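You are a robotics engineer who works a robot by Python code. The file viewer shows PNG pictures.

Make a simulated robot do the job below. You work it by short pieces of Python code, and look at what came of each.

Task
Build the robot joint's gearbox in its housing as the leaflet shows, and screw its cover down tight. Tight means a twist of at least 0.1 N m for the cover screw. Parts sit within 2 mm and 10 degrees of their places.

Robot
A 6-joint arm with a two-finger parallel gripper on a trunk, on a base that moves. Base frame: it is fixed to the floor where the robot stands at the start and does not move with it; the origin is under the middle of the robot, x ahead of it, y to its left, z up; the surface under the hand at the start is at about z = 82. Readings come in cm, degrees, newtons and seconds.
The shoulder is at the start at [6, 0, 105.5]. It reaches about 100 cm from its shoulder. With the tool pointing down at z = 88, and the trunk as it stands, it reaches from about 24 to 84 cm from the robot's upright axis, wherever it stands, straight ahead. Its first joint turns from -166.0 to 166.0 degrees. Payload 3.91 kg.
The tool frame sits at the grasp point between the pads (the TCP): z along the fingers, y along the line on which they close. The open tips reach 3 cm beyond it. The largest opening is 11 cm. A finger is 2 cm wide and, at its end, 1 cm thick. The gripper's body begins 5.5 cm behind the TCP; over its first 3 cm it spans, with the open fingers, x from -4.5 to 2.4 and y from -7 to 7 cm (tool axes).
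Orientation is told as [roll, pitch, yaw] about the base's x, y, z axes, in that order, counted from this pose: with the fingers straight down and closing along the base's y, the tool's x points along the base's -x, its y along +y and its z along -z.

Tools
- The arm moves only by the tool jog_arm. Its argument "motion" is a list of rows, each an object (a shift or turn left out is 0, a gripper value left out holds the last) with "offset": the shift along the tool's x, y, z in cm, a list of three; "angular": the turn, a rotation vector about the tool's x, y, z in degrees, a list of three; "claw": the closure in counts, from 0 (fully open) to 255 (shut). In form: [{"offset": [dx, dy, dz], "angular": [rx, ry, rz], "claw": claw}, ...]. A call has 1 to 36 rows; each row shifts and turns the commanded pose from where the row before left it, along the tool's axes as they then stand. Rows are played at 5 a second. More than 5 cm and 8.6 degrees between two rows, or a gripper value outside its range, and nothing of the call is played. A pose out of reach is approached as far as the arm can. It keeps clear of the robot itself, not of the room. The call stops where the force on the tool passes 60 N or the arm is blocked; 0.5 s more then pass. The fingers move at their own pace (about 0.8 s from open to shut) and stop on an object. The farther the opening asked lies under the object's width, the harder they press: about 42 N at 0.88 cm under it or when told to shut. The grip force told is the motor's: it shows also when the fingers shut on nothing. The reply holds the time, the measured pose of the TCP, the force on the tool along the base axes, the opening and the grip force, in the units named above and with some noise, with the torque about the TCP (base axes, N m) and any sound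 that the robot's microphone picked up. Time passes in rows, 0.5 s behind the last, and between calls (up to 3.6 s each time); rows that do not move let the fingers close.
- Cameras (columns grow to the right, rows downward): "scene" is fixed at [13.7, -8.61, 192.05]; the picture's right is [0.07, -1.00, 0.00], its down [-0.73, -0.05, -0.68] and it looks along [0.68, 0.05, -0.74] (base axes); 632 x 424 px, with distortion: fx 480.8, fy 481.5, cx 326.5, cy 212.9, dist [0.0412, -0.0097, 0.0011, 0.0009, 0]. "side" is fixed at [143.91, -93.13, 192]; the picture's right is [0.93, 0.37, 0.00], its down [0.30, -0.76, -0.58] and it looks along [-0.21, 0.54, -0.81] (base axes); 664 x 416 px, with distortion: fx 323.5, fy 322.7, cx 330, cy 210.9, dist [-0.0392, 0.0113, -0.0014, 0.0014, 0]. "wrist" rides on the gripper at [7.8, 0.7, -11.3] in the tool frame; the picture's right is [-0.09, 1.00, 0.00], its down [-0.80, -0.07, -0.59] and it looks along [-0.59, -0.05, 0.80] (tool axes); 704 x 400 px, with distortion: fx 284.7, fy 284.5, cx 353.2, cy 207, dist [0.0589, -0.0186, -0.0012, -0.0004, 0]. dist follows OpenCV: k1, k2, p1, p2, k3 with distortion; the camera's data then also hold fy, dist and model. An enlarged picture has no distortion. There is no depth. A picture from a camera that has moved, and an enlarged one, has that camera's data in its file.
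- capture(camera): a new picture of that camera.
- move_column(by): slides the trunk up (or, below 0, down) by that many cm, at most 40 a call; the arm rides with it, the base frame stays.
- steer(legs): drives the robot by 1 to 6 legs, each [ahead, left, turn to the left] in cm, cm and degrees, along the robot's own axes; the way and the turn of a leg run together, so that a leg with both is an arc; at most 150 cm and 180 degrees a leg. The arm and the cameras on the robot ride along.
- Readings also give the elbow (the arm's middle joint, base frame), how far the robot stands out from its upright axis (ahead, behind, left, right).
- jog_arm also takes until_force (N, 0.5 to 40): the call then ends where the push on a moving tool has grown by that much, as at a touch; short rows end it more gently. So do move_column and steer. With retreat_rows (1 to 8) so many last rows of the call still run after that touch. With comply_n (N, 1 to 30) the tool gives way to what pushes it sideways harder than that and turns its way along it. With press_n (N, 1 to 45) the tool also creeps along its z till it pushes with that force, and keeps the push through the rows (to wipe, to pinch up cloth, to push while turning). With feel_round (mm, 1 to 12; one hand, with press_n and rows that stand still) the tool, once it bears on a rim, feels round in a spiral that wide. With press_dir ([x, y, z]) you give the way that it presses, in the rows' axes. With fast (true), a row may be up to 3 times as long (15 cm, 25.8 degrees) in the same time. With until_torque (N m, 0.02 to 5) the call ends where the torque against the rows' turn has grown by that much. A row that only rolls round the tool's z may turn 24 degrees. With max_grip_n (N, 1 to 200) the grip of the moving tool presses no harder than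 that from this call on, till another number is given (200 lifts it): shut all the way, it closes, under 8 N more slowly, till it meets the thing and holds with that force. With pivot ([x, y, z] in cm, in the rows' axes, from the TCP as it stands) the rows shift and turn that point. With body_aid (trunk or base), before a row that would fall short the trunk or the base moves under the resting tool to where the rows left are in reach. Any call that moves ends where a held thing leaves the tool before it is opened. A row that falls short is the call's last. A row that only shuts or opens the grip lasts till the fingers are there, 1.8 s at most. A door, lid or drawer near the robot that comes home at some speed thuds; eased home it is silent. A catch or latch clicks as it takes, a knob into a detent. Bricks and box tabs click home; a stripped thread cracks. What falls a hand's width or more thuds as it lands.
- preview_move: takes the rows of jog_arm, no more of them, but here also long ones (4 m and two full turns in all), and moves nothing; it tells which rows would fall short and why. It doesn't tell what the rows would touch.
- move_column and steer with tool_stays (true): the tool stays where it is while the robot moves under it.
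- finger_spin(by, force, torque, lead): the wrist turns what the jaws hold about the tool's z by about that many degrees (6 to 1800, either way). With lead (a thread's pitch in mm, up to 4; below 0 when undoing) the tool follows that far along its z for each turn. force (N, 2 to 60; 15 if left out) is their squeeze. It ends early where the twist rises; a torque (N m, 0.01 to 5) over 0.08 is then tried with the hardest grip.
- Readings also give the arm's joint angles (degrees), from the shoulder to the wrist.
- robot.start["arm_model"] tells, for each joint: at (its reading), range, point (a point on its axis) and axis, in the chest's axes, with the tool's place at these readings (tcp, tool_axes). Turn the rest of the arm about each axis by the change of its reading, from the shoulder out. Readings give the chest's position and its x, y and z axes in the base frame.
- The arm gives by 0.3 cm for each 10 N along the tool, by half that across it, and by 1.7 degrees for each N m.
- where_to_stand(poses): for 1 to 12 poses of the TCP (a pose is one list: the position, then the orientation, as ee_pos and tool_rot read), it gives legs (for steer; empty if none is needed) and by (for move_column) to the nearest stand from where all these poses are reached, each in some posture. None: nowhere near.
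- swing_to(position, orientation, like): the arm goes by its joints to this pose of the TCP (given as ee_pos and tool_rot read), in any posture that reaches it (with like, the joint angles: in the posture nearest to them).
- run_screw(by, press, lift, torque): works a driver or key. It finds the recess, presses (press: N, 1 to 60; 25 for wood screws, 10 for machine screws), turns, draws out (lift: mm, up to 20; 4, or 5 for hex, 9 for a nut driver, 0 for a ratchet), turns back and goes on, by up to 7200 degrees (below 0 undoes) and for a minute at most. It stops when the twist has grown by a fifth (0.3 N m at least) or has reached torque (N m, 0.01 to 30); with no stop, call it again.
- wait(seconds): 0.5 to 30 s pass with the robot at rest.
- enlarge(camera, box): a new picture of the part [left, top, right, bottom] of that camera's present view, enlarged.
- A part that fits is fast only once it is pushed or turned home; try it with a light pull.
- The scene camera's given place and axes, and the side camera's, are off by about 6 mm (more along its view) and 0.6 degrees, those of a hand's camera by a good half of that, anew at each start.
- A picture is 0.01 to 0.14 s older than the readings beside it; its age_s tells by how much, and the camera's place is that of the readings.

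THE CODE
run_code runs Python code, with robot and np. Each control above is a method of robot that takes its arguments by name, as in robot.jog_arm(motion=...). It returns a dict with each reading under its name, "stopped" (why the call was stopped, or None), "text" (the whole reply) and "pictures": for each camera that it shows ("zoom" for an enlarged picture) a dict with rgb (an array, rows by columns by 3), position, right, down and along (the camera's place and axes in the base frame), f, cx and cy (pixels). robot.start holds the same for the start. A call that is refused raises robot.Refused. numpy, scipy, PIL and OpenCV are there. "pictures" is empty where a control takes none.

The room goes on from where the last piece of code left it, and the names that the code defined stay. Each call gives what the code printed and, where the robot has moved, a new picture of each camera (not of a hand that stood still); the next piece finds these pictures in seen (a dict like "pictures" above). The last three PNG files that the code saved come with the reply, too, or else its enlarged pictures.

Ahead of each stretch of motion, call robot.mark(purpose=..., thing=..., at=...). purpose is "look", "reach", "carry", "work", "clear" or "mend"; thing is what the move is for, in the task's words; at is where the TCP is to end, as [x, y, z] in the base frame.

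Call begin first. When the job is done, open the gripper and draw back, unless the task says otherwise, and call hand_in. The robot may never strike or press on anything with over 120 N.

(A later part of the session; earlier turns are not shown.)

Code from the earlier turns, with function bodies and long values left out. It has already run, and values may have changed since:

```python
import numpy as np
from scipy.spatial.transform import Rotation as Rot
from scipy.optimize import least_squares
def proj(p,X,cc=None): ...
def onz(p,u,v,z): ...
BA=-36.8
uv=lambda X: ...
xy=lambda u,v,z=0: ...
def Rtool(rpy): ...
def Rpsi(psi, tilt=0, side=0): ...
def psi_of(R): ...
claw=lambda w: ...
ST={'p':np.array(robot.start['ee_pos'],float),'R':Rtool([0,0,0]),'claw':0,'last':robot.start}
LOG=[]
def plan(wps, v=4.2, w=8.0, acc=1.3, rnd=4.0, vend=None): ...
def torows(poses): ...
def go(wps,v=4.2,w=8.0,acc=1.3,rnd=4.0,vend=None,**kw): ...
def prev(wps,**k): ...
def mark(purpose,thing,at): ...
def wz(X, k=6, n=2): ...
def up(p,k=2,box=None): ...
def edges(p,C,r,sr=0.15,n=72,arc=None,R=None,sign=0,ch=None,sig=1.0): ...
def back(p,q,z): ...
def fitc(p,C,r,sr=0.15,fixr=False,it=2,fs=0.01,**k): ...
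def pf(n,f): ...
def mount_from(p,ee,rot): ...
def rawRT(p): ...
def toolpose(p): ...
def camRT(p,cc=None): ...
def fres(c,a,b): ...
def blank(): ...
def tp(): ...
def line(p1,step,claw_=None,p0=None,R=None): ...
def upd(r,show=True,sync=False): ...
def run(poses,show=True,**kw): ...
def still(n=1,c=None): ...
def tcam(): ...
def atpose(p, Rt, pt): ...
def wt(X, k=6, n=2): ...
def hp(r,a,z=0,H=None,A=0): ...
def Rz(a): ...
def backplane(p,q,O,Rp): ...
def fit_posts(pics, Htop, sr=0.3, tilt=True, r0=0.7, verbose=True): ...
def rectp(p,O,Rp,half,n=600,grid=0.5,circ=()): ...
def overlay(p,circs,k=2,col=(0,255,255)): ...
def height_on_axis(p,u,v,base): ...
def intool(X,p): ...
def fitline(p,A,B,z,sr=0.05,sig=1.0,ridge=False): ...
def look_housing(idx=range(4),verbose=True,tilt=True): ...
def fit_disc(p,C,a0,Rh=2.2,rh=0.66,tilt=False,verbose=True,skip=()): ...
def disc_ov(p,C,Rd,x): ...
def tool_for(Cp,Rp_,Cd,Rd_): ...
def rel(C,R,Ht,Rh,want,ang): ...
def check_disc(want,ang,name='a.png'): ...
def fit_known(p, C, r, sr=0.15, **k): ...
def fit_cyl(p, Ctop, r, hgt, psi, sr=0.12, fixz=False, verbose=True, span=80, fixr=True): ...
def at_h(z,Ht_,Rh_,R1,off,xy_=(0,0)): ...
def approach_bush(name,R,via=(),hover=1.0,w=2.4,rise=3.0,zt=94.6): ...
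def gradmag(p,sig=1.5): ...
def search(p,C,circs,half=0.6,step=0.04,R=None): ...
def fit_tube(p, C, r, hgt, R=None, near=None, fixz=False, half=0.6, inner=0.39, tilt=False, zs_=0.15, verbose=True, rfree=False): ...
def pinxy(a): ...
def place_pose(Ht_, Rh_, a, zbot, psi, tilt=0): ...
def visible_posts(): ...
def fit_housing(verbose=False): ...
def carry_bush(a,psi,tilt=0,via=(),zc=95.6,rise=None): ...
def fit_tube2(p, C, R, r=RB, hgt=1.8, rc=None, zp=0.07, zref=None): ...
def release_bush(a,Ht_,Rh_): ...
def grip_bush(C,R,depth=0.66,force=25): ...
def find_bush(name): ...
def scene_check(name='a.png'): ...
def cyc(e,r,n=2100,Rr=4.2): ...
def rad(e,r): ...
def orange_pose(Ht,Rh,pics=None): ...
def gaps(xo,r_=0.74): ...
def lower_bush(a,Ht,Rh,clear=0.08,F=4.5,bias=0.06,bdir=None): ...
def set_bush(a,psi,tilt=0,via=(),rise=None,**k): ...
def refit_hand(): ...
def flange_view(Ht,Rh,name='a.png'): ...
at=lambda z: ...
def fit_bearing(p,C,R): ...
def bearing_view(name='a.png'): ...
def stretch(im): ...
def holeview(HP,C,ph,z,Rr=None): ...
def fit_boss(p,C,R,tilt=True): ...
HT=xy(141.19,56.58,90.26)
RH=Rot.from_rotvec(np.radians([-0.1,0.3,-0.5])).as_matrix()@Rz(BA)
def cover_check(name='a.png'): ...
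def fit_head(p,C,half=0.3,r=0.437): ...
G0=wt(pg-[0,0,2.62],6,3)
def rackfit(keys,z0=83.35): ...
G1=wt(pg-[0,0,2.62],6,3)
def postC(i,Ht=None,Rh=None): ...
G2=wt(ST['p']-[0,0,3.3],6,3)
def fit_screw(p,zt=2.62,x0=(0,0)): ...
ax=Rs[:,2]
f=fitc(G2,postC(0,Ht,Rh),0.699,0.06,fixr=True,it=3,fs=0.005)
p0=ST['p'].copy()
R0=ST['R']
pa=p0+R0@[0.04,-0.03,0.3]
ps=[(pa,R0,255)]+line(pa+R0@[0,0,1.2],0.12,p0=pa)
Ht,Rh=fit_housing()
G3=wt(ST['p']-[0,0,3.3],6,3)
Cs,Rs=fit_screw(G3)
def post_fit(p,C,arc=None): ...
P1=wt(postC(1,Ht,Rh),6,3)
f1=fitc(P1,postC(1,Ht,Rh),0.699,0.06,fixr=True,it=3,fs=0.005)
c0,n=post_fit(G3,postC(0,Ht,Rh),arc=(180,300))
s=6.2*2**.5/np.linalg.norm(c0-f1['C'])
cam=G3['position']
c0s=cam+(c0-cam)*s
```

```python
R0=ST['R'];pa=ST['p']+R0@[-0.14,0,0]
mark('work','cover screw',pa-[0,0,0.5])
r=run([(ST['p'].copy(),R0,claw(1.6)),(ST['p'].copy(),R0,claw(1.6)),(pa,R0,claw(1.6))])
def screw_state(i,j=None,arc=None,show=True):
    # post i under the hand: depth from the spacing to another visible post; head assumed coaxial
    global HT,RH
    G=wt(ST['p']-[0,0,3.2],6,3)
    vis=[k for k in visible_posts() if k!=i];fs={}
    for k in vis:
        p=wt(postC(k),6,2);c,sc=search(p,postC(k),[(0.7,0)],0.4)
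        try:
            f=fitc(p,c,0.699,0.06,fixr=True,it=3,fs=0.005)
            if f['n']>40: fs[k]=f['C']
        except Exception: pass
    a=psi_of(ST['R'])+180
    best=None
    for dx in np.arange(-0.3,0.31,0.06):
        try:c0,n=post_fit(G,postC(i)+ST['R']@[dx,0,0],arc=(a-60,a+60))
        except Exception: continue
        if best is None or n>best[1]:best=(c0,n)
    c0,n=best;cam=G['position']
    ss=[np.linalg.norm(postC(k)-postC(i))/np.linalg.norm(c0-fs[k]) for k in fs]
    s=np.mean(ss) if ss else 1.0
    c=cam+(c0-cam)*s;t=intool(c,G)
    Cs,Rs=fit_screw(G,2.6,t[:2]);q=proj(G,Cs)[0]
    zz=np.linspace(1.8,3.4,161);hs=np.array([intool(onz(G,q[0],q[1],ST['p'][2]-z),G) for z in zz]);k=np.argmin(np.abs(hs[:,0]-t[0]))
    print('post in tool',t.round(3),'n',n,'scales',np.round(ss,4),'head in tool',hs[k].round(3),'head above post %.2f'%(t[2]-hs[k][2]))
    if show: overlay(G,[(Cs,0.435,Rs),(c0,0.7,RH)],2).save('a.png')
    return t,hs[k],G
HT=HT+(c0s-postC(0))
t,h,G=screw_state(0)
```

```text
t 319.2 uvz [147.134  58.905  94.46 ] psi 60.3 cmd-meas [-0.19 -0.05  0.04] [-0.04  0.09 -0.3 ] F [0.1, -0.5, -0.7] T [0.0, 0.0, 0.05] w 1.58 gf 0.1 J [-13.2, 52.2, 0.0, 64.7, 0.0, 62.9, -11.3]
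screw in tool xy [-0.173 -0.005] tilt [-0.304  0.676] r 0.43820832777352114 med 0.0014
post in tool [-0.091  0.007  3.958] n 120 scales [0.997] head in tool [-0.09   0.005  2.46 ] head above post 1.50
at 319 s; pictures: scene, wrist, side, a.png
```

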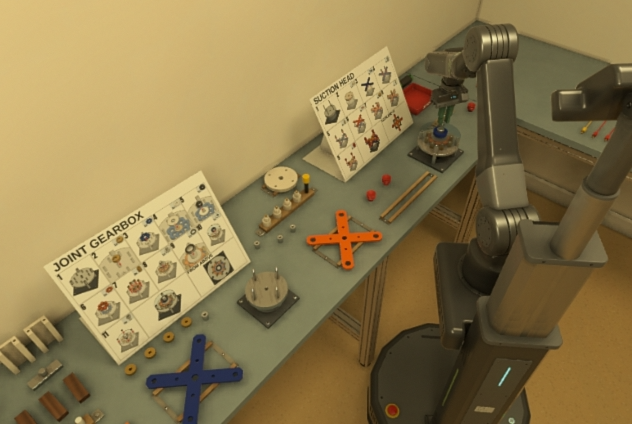

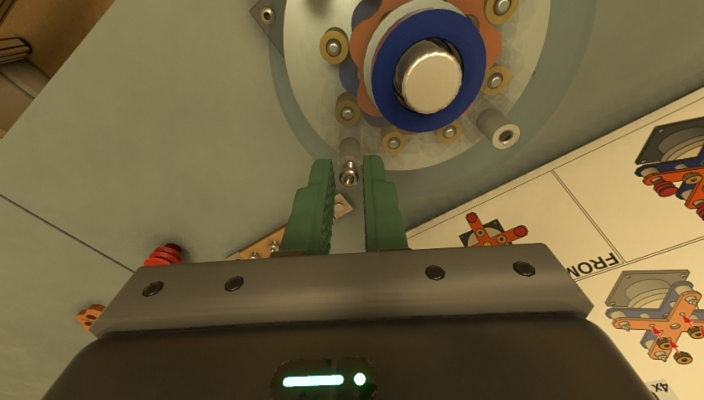

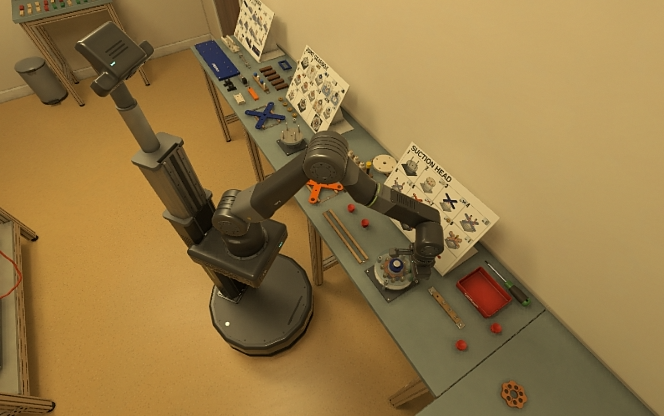

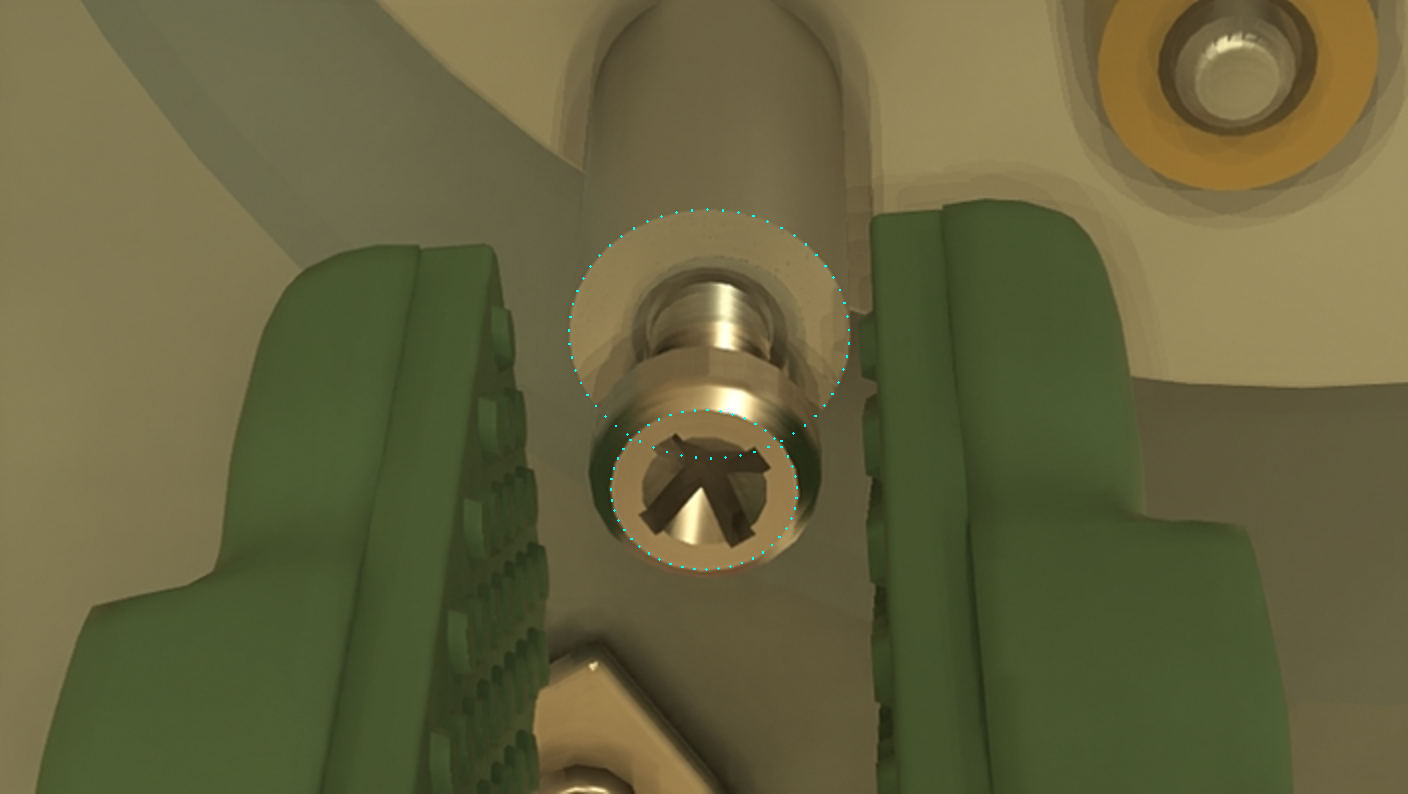

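```python
R0=ST['R'];pa=ST['p']+R0@[-0.06,0,-0.16]
r=run([(pa,R0,claw(1.5))],max_grip_n=200)
pS=ST['p'].copy();RS=ST['R'].copy()
r=robot.finger_spin(by=720,force=15,lead=1.0,torque=0.2)
print(r['text'])
```

```text
t 319.7 uvz [147.332  58.89   94.71 ] psi 60.3 cmd-meas [-0.36  0.01 -0.05] [-0.04  0.09 -0.3 ] F [0.1, -0.7, 0.4] T [-0.01, 0.02, -0.02] w 1.58 gf 0.1 J [-13.1, 52.1, 0.0, 64.4, 0.0, 63.3, -11.3]
time_s: 364.6
ee_pos: [153.02, -40.88, 94.52]
tool_rot: [-0.2, -0.6, 22.9]
ft_force: [-0.3, -0.8, 0.3]
mean force: [0.01, -0.15, -0.37]
torque: [-0.01, 0.02, 0.01]
width: 1.62
gripper_force: 0.0
joint angles: [-13.2, 51.9, 0.0, 65.0, 0.0, 62.4, -10.5]
elbow: [122.25, -40.81, 135.96]
trunk travel left (down, up): [-47.0, 7.0]
robot x, y, heading: [86.04, -47.8, -0.8]
stands out: [71.6, 28.0, 28.0, 28.0]
chest position: [86.31, -47.42, 105.44]
chest axes: [[0.9999, -0.0136, -0.0017], [0.0136, 0.9999, -0.0004], [0.0017, 0.0004, 1.0]]
fingers rolled: 720.0
strokes: 6
at 365 s; pictures: scene, wrist, side
```

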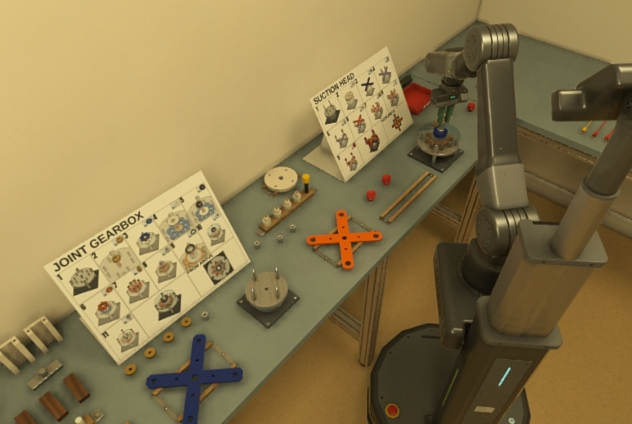

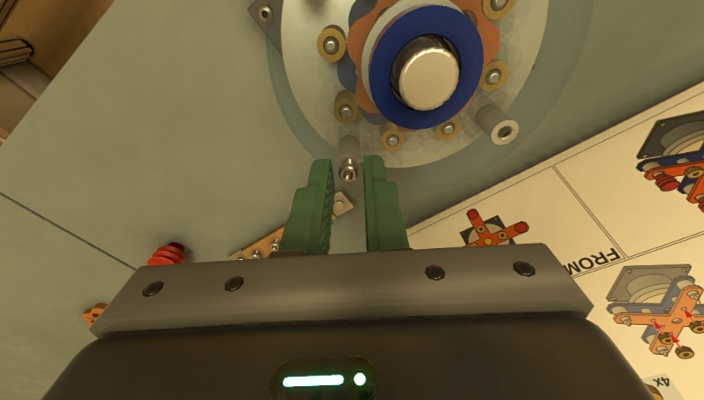

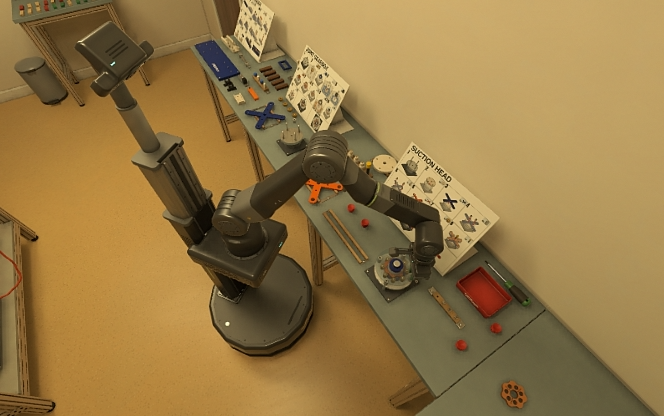

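```python
ST['p']=pS-[0,0,0.2];ST['claw']=claw(1.6);upd(r)
t,h,G=screw_state(0)
```

```text
t 364.6 uvz [147.016  58.929  94.52 ] psi 59.7 cmd-meas [-0.04 -0.02 -0.06] [-0.05  0.63  0.3 ] F [-0.3, -0.8, 0.3] T [-0.01, 0.02, 0.01] w 1.62 gf 0.0 J [-13.2, 51.9, 0.0, 65.0, 0.0, 62.4, -10.5]
['mean force: [0.01, -0.15, -0.37]', 'fingers rolled: 720.0', 'strokes: 6']
screw in tool xy [ 0.099 -0.028] tilt [-0.312  0.882] r 0.4273469970300689 med 0.0013
post in tool [ 0.    -0.036  4.067] n 120 scales [1.006] head in tool [ 0.002 -0.041  2.77 ] head above post 1.30
at 365 s; pictures: a.png
```

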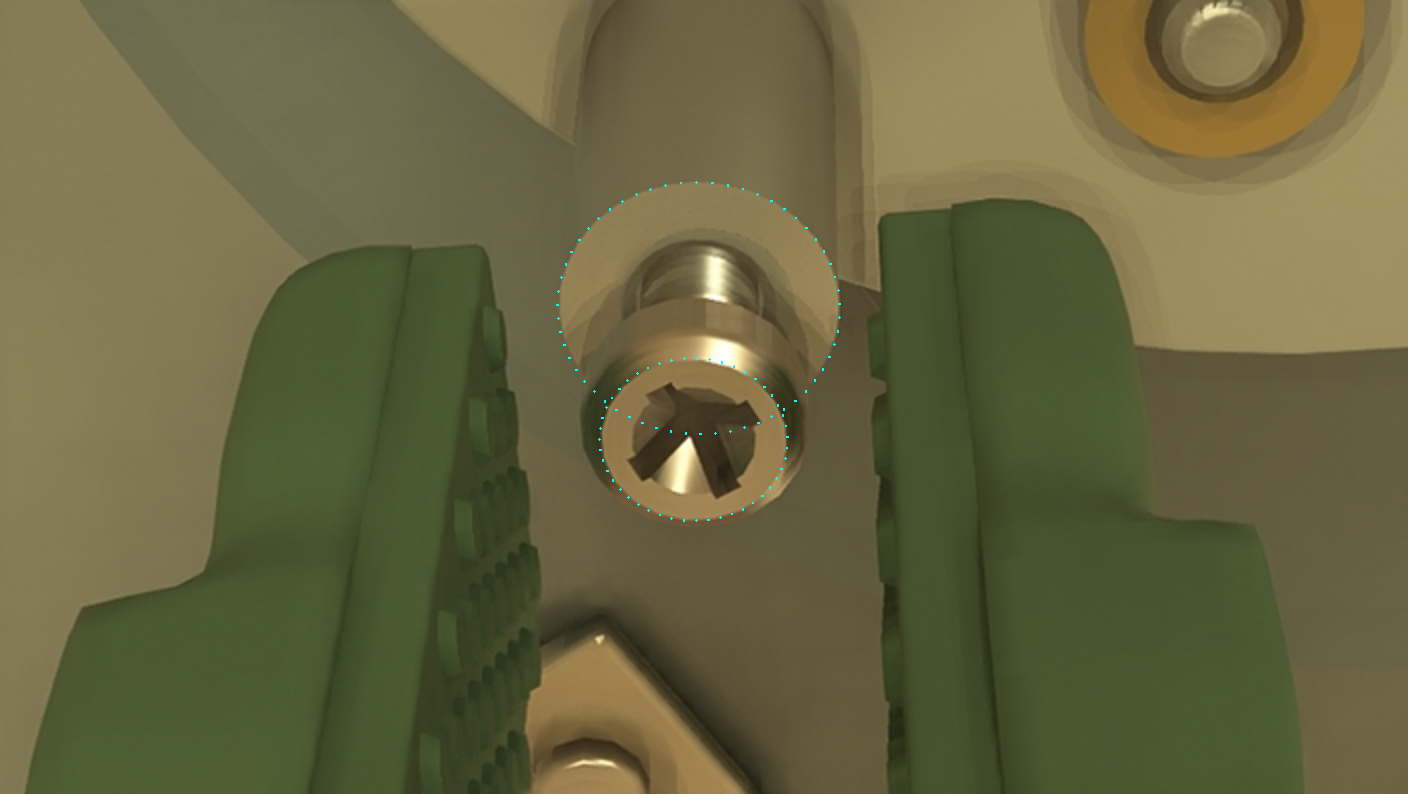

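```python
R0=ST['R'];pa=ST['p']+R0@[0,-0.02,0.12]
r=run([(pa,R0,claw(1.5))])
pS=ST['p'].copy()
r=robot.finger_spin(by=1320,force=15,lead=1.0,torque=0.2)
print(r['text'])
ST['p']=pS-[0,0,0.3];ST['claw']=claw(1.6);upd(r)
t,h,G=screw_state(0)
```

```text
t 366.2 uvz [147.112  58.951  94.37 ] psi 59.7 cmd-meas [-0.12 -0.06 -0.03] [-0.16  0.37  0.3 ] F [0.4, 0.3, -0.3] T [0.0, 0.01, 0.0] w 1.53 gf 0.1 J [-13.2, 52.1, 0.0, 64.9, 0.0, 62.5, -10.5]
time_s: 450.5
ee_pos: [153.13, -40.85, 94.24]
tool_rot: [0.5, -0.1, -52.3]
ft_force: [-0.2, -0.7, 1.2]
mean force: [-0.11, -0.21, -0.19]
torque: [0.01, -0.02, 0.0]
width: 1.7
gripper_force: 0.1
joint angles: [-13.1, 52.2, 0.0, 64.8, 0.2, 62.4, 64.5]
elbow: [122.12, -41.05, 135.79]
trunk travel left (down, up): [-47.0, 7.0]
robot x, y, heading: [86.04, -47.8, -0.8]
stands out: [72.8, 28.0, 28.0, 28.0]
chest position: [86.31, -47.42, 105.44]
chest axes: [[0.9999, -0.0136, -0.0017], [0.0136, 0.9999, -0.0004], [0.0017, 0.0004, 1.0]]
fingers rolled: 1155.0
strokes: 10
t 450.5 uvz [147.086  59.019  94.24 ] psi -15.5 cmd-meas [-0.09 -0.12 -0.2 ] [-0.49  0.24 75.5 ] F [-0.2, -0.7, 1.2] T [0.01, -0.02, 0.0] w 1.7 gf 0.1 J [-13.1, 52.2, 0.0, 64.8, 0.2, 62.4, 64.5]
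['mean force: [-0.11, -0.21, -0.19]', 'fingers rolled: 1155.0', 'strokes: 10']
screw in tool xy [ 0.09  -0.015] tilt [ 2.105 -4.308] r 0.43035481510548373 med 0.0029
post in tool [ 0.11  -0.016  3.548] n 118 scales [] head in tool [ 0.107 -0.012  2.57 ] head above post 0.98
at 451 s; pictures: scene, wrist, side, a.png
```

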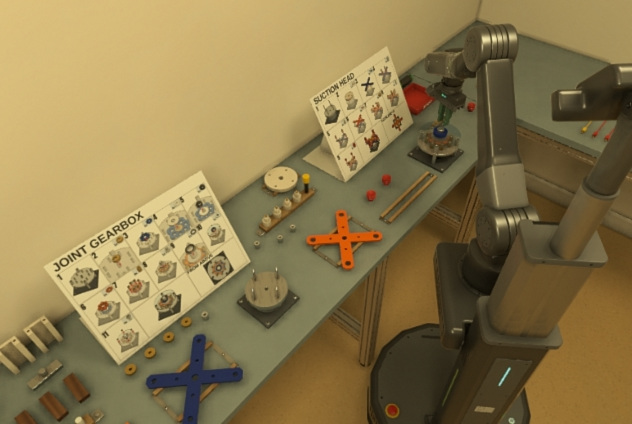

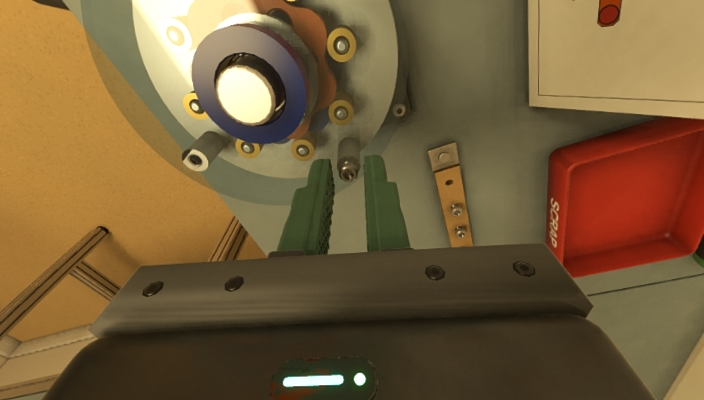

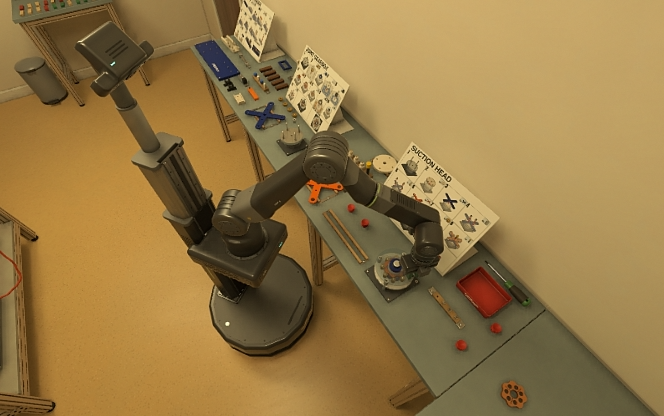

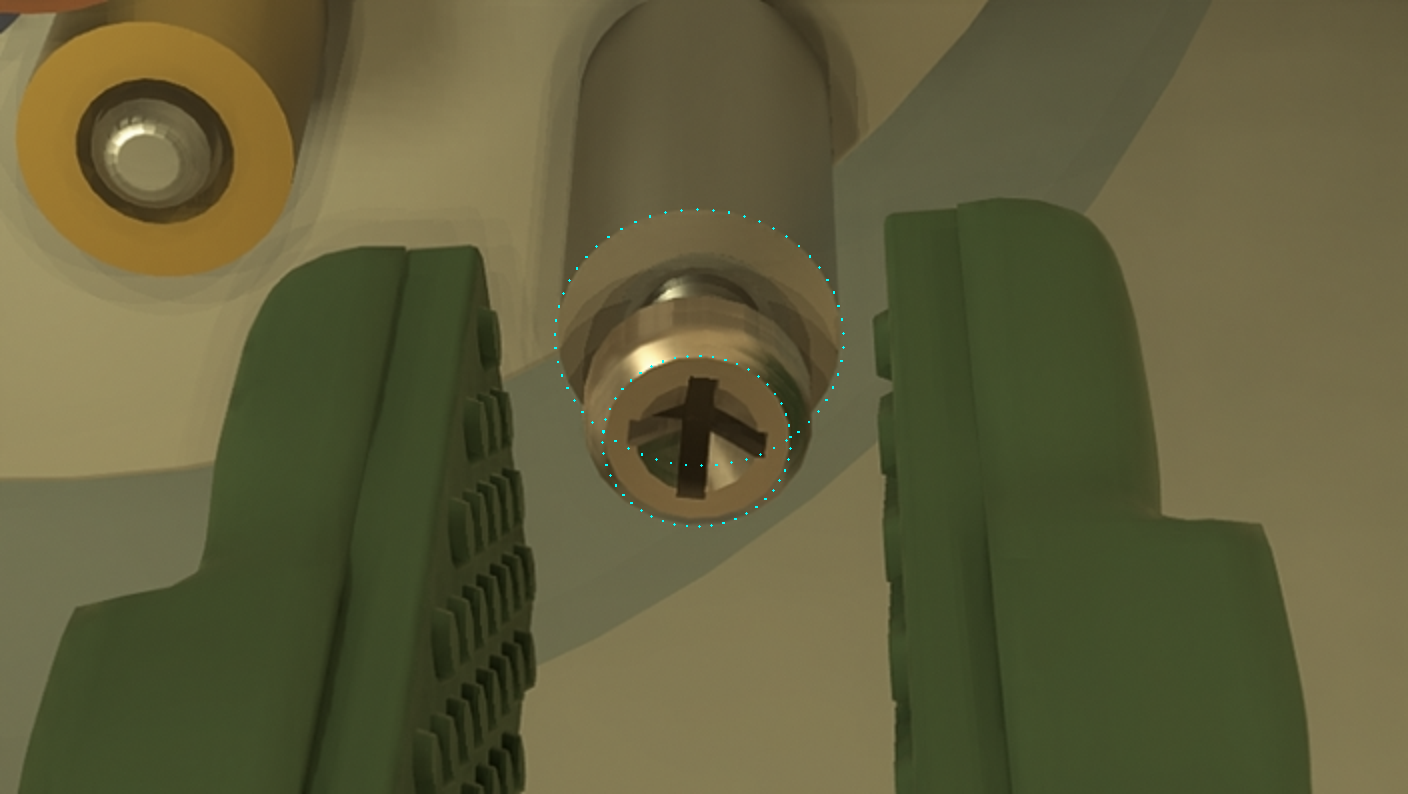

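```python
print({k:v for k,v in r.items() if k not in('pictures','text')})
ST['R']=Rpsi(-15.5)
t,h,G=screw_state(0)
```

```text
{'stopped': None, 'time_s': 450.5, 'ee_pos': [153.13, -40.85, 94.24], 'tool_rot': [0.5, -0.1, -52.3], 'ft_force': [-0.2, -0.7, 1.2], 'mean force': [-0.11, -0.21, -0.19], 'torque': [0.01, -0.02, 0.0], 'width': 1.7, 'gripper_force': 0.1, 'joint angles': [-13.1, 52.2, 0.0, 64.8, 0.2, 62.4, 64.5], 'elbow': [122.12, -41.05, 135.79], 'trunk travel left (down, up)': [-47.0, 7.0], 'robot x, y, heading': [86.04, -47.8, -0.8], 'stands out': [72.8, 28.0, 28.0, 28.0], 'chest position': [86.31, -47.42, 105.44], 'chest axes': [[0.9999, -0.0136, -0.0017], [0.0136, 0.9999, -0.0004], [0.0017, 0.0004, 1.0]], 'fingers rolled': 1155.0, 'strokes': 10}
screw in tool xy [ 0.091 -0.012] tilt [ 0.216 -4.008] r 0.43017463438271963 med 0.0032
post in tool [ 0.11  -0.014  3.548] n 119 scales [] head in tool [ 0.108 -0.01   2.57 ] head above post 0.98
at 451 s; pictures: a.png
```

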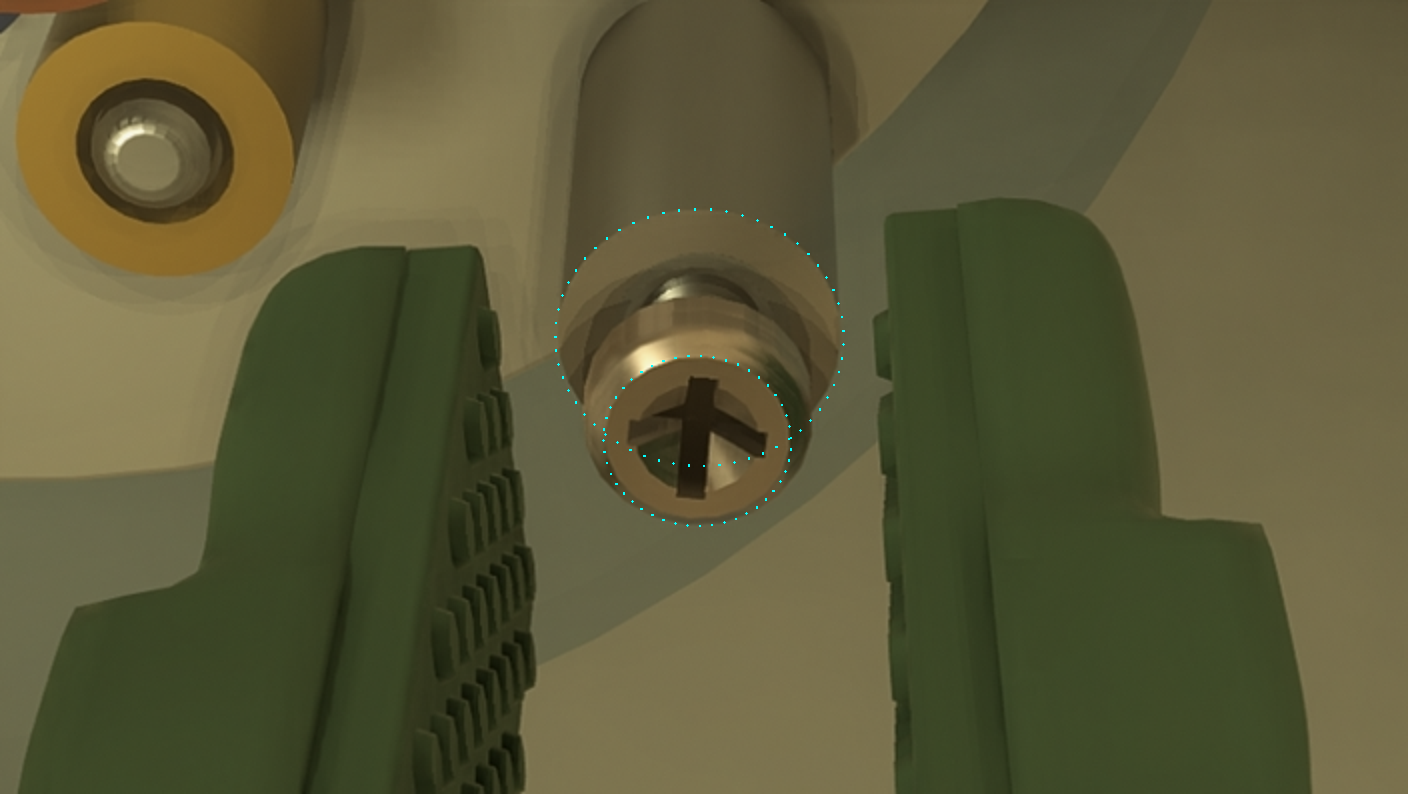

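```python
print(visible_posts())
p=wt(postC(3),6,3);c,sc=search(p,postC(3),[(0.7,0)],0.5);f=fitc(p,c,0.699,0.06,fixr=False,it=3,fs=0.005);pf('p3',f)
f=fitc(p,f['C'],0.699,0.04,fixr=True,it=3,fs=0.005);pf('p3',f)
c0=G['cp']+G['cR']@t
s=8.768/np.linalg.norm(c0-f['C']);print(s,intool(G['position']+(c0-G['position'])*s,G))
a=psi_of(ST['R'])+180
f0=fitc(G,c0,0.699,0.04,arc=(a-110,a+110),it=2,fs=0.003);pf('p0',f0)
overlay(p,[(f['C'],0.7,RH)],2).save('a.png')
```

```text
[0, 3]
p3 [143.55   50.971  90.539] r 0.687 n 70 rms 0.0019
p3 [143.536  50.969  90.539] r 0.699 n 40 rms 0.0056
1.0174249714276318 [-0.024 -0.027  3.807]
p0 [146.865  58.913  90.492] r 0.684 n 61 rms 0.0020
at 451 s; pictures: a.png
```

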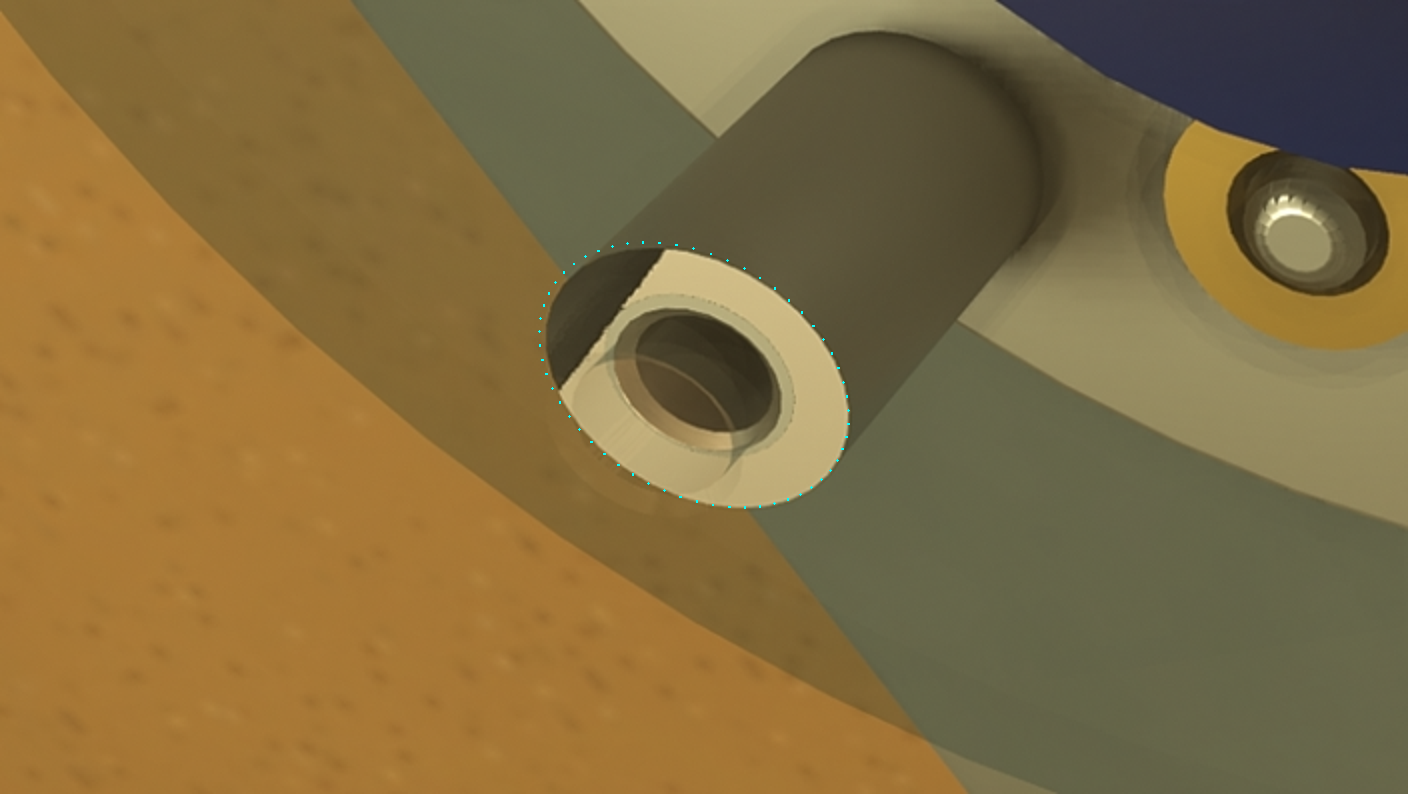

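```python
R0=ST['R'];pa=ST['p']+R0@[-0.02,-0.02,0.18]
r=run([(pa,R0,claw(1.4)),(pa,R0,claw(1.4)),(pa,R0,255),(pa,R0,255)],max_grip_n=200)
Ga=wt(ST['p']-[0,0,3.2],6,3);Cs,Rs=fit_screw(Ga);up(Ga,2).save('a.png')
```

```text
t 451.9 uvz [147.102  58.981  94.06 ] psi -15.5 cmd-meas [-0.1  -0.11 -0.2 ] [-0.24  0.32  0.  ] F [0.0, 0.8, 0.1] T [0.05, 0.01, 0.01] w 0.94 gf 41.6 J [-13.1, 52.4, 0.0, 64.8, 0.2, 62.4, 64.4]
['mean force: [0.48, 0.13, 0.03]']
screw in tool xy [ 0.024 -0.001] tilt [-0.076 -3.554] r 0.43639139683218714 med 0.0038
at 452 s; pictures: scene, wrist, side, a.png
```

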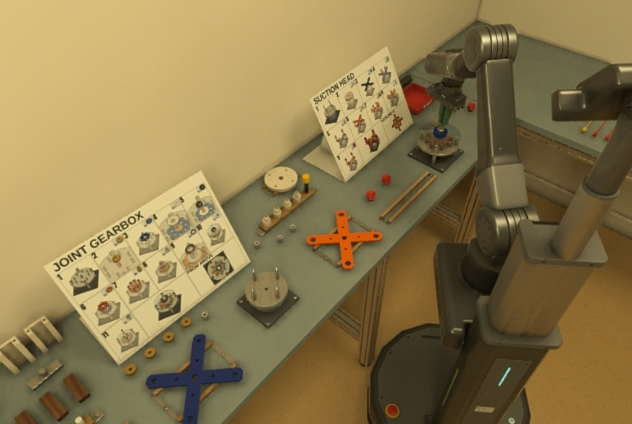

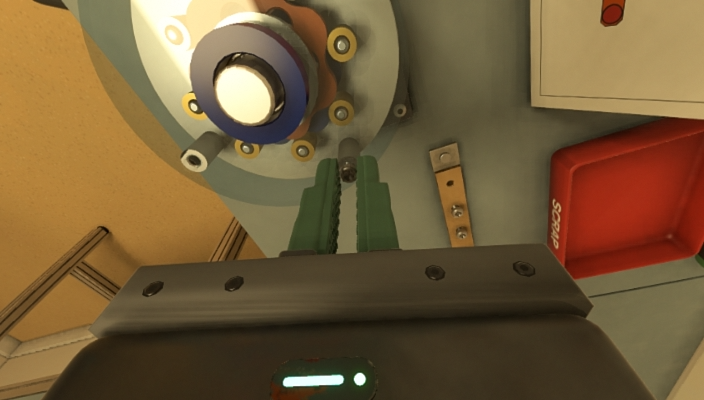

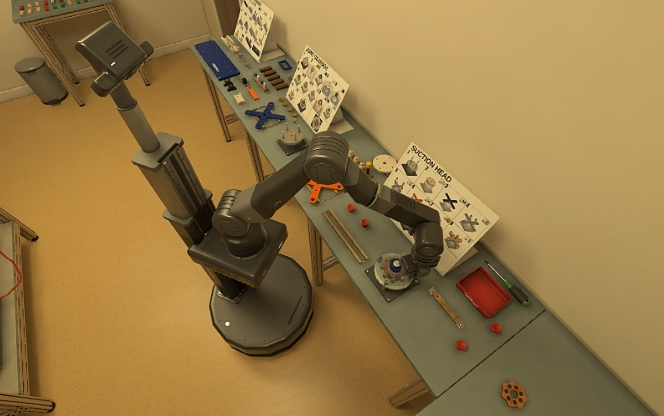

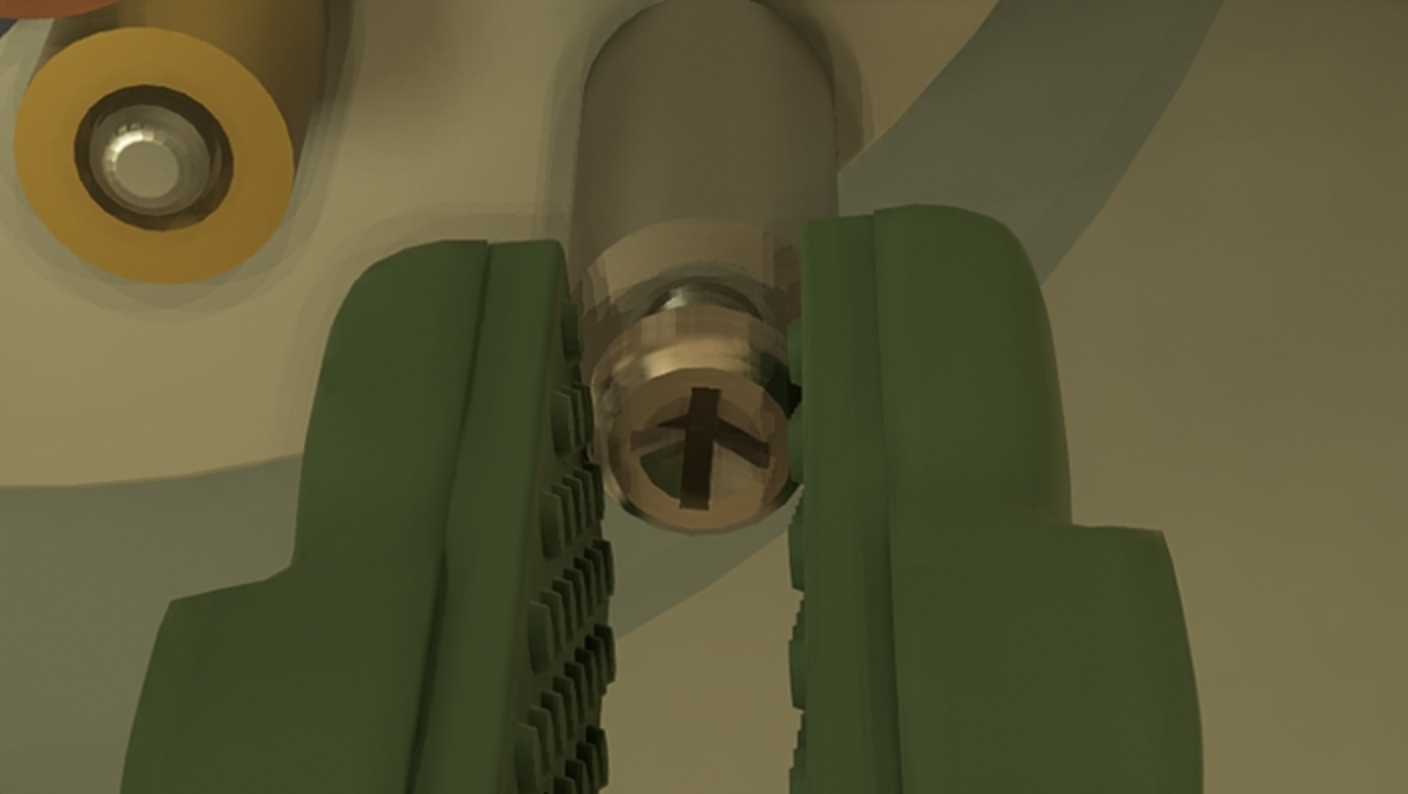

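```python
def roll(deg,step,c,lead=0.1,p0=None,R0=None):
    p0=ST['p'] if p0 is None else p0;R0=ST['R'] if R0 is None else R0
    n=int(np.ceil(abs(deg)/step-1e-6))
    return [(p0+R0@[0,0,lead*deg*(i+1)/n/360],R0@Rz(deg*(i+1)/n),c) for i in range(n)]
j0=ST['last']['joint angles'][-1];R0=ST['R'].copy();p0=ST['p'].copy()
r=run(roll(45,3,255,0),until_torque=0.2)
d=r['joint angles'][-1]-j0;print('turned',d);ST['R']=R0@Rz(d);ST['p']=p0
Gb=wt(ST['p']-[0,0,3.2],6,3);up(Gb,2).save('a.png')
rc=robot.capture(camera='wrist');print({k:v for k,v in rc.items() if k!='pictures'})
```

```text
t 456.0 uvz [147.108  58.923  94.12 ] psi -60.1 cmd-meas [-0.1  -0.05 -0.26] [ 0.01  0.1  -0.4 ] F [-2.1, -1.5, 2.6] T [-0.03, 0.05, 0.08] w 0.88 gf 42.6 J [-13.2, 52.5, 0.0, 64.5, -0.1, 62.7, 109.2]
turned 44.8
{'stopped': None, 'text': 'taken', 'taken': ''}
at 456 s; pictures: scene, wrist, side, a.png
```

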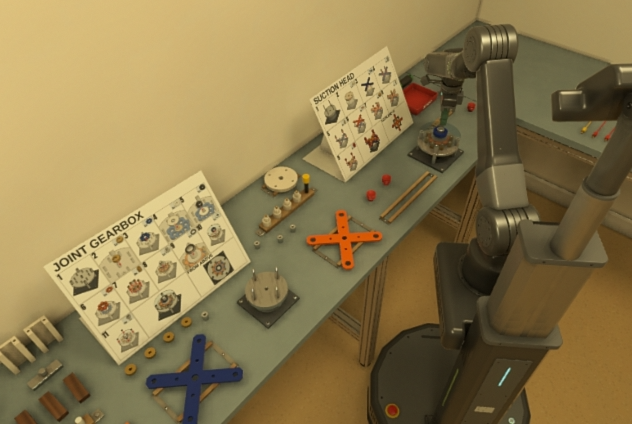

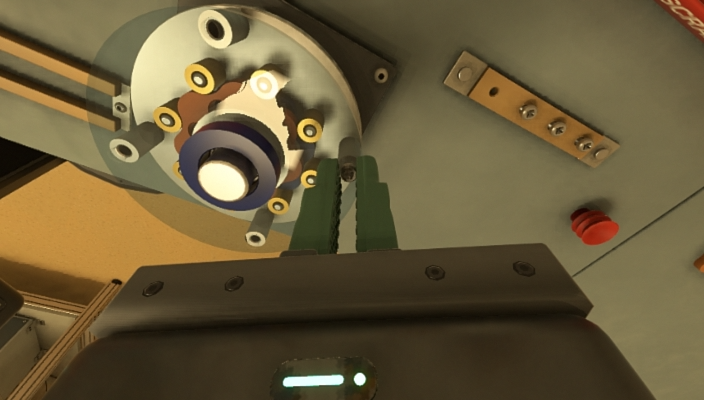

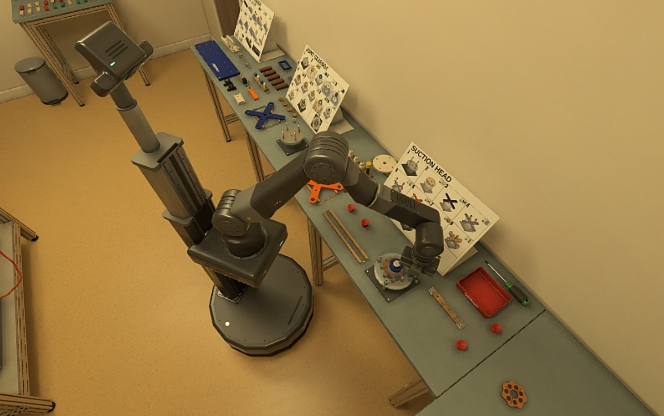

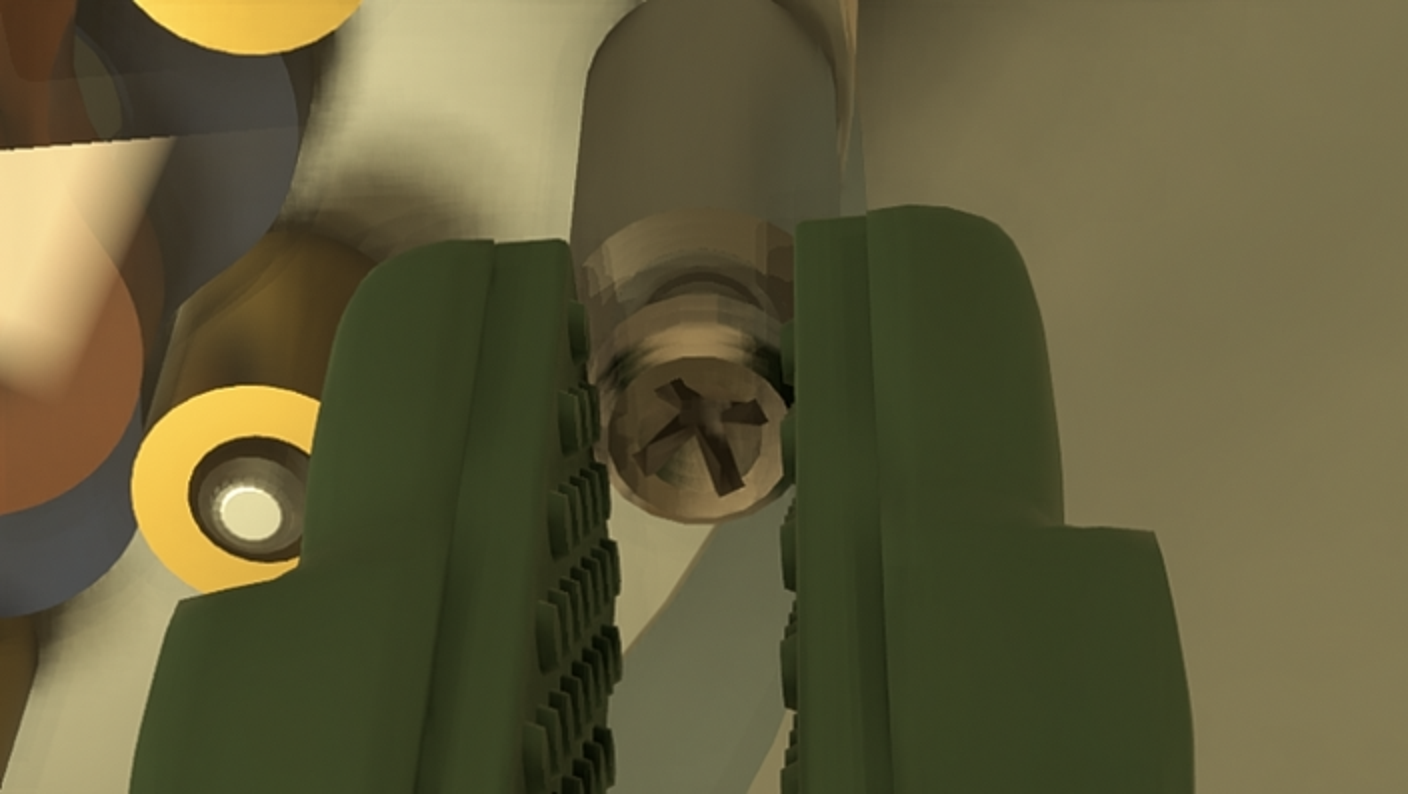

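```python
for i in range(4):
    rr=robot.wait(seconds=0.5);print(rr['torque'],rr['ft_force'],rr.get('mean force'),rr['width'],rr['ee_pos'])
Ht,Rh=fit_housing()
print(intool(postC(0,Ht,Rh),Gb))
T=np.array([l['torque'] for l in LOG if 'torque' in l and l.get('gripper_force',0)<1]);print(T.mean(0),T.std(0),len(T))
blank()
```

```text
[-0.04, 0.06, -0.02] [-4.1, -1.8, 2.8] [-2.61, -0.65, 3.21] 0.88 [153.09, -40.94, 94.12]
[-0.06, 0.08, -0.03] [-2.9, -1.3, 2.0] [-2.88, -1.22, 2.61] 0.88 [153.09, -40.94, 94.12]
[-0.04, 0.13, 0.0] [-3.0, -0.9, 2.4] [-2.64, -1.08, 2.86] 0.88 [153.09, -40.94, 94.12]
[0.05, 0.08, -0.02] [-3.1, -0.8, 3.2] [-3.23, -1.04, 2.07] 0.88 [153.09, -40.94, 94.12]
housing [141.202  56.531  90.521] rot [ 0.    0.   -0.25] {} med 0.0000
[ 0.04  -0.053  3.339]
[-0.001 -0.003  0.004] [0.019 0.023 0.021] 44
at 458 s; pictures: scene, wrist, side, z.png
```

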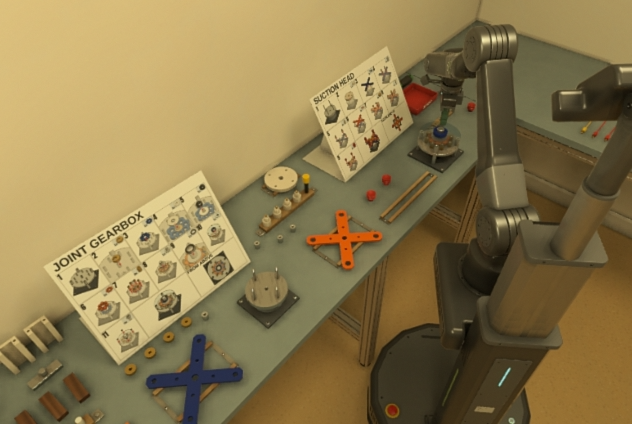

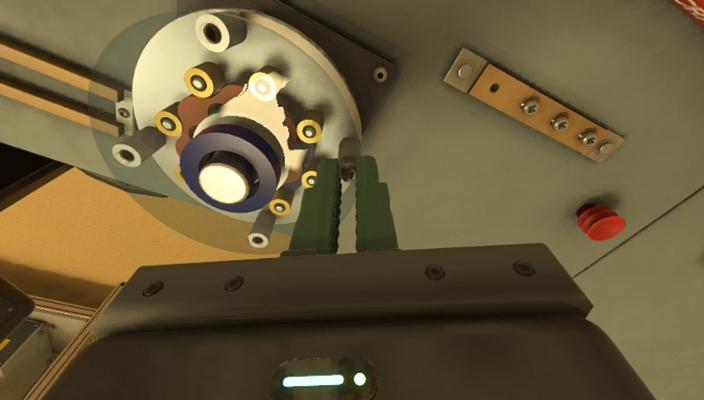

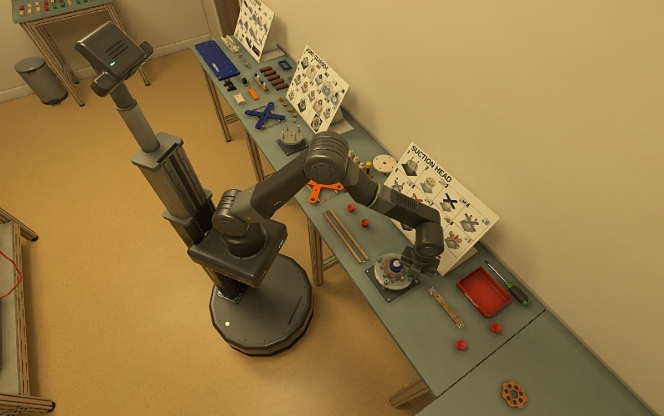

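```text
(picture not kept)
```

```python
def resync(r,bias=xy(-0.1,-0.12,-0.13)):
    pm=np.array(r['ee_pos']);ST['p']=pm+bias;ST['R']=Rpsi(psi_of(Rtool(r['tool_rot']))-0.3);ST['last']=r
resync(rr)
HT=xy(141.2,56.57,90.28)
def fit_housing2(skip=(),show=False):
    # free-radius first pass makes it robust against a height error
    idx=[i for i in visible_posts() if i not in skip];pics=look_housing(idx);E={}
    for i,p in pics.items():
        c,sc=search(p,postC(i),[(0.7,0)],0.44)
        try:
            f=fitc(p,c,0.699,0.06,fixr=False,it=3,fs=0.005)
            if f['n']>=36 and abs(f['r']-0.699)<0.02:E[i]=f['q']
            if show: pf(i,f)
        except Exception: pass
    def rs(x):
        Rh=Rot.from_rotvec(np.radians(x[3:6])).as_matrix()@Rz(BA);r=[]
        for i,q in E.items():
            Y=backplane(pics[i],q,x[:3],Rh)-Rz(22.5+90*i)@[6.2,0,0]; r+=list(np.hypot(Y[:,0],Y[:,1])-0.699)
        return np.r_[r,(x[3]+0.0)*0.02,(x[4]-0.2)*0.02,(x[5]+0.4)*0.01,(x[2]-HT[2])*0.01]
    s=least_squares(rs,np.r_[HT,0,0,-0.25],loss='soft_l1',f_scale=0.005);x=s.x
    print('housing',uv(x[:3]),'rot',x[3:],{i:len(q) for i,q in E.items()},'med %.4f'%np.median(np.abs(s.fun)))
    return x[:3],Rot.from_rotvec(np.radians(x[3:6])).as_matrix()@Rz(BA)
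Ht,Rh=fit_housing2(skip=[0],show=True)
print('post0 in tool',(postC(0,Ht,Rh)-ST['p'])@ST['R'])
Gb=wt(ST['p']-[0,0,3.2],6,3);Cs,Rs=fit_screw(Gb,2.7);up(Gb,2).save('a.png')
```

```text
1 [138.913  62.248  90.261] r 0.698 n 72 rms 0.0012
2 [135.519  54.216  90.309] r 0.696 n 72 rms 0.0011
3 [143.562  50.797  90.299] r 0.696 n 68 rms 0.0017
housing [141.234  56.497  90.251] rot [-0.015  0.029 -0.467] {1: 72, 2: 72, 3: 68} med 0.0009
post0 in tool [ 0.031 -0.013  3.742]
screw in tool xy [ 0.057 -0.005] tilt [-0.01   0.271] r 0.4325865310360006 med 0.0019
at 458 s; pictures: a.png
```

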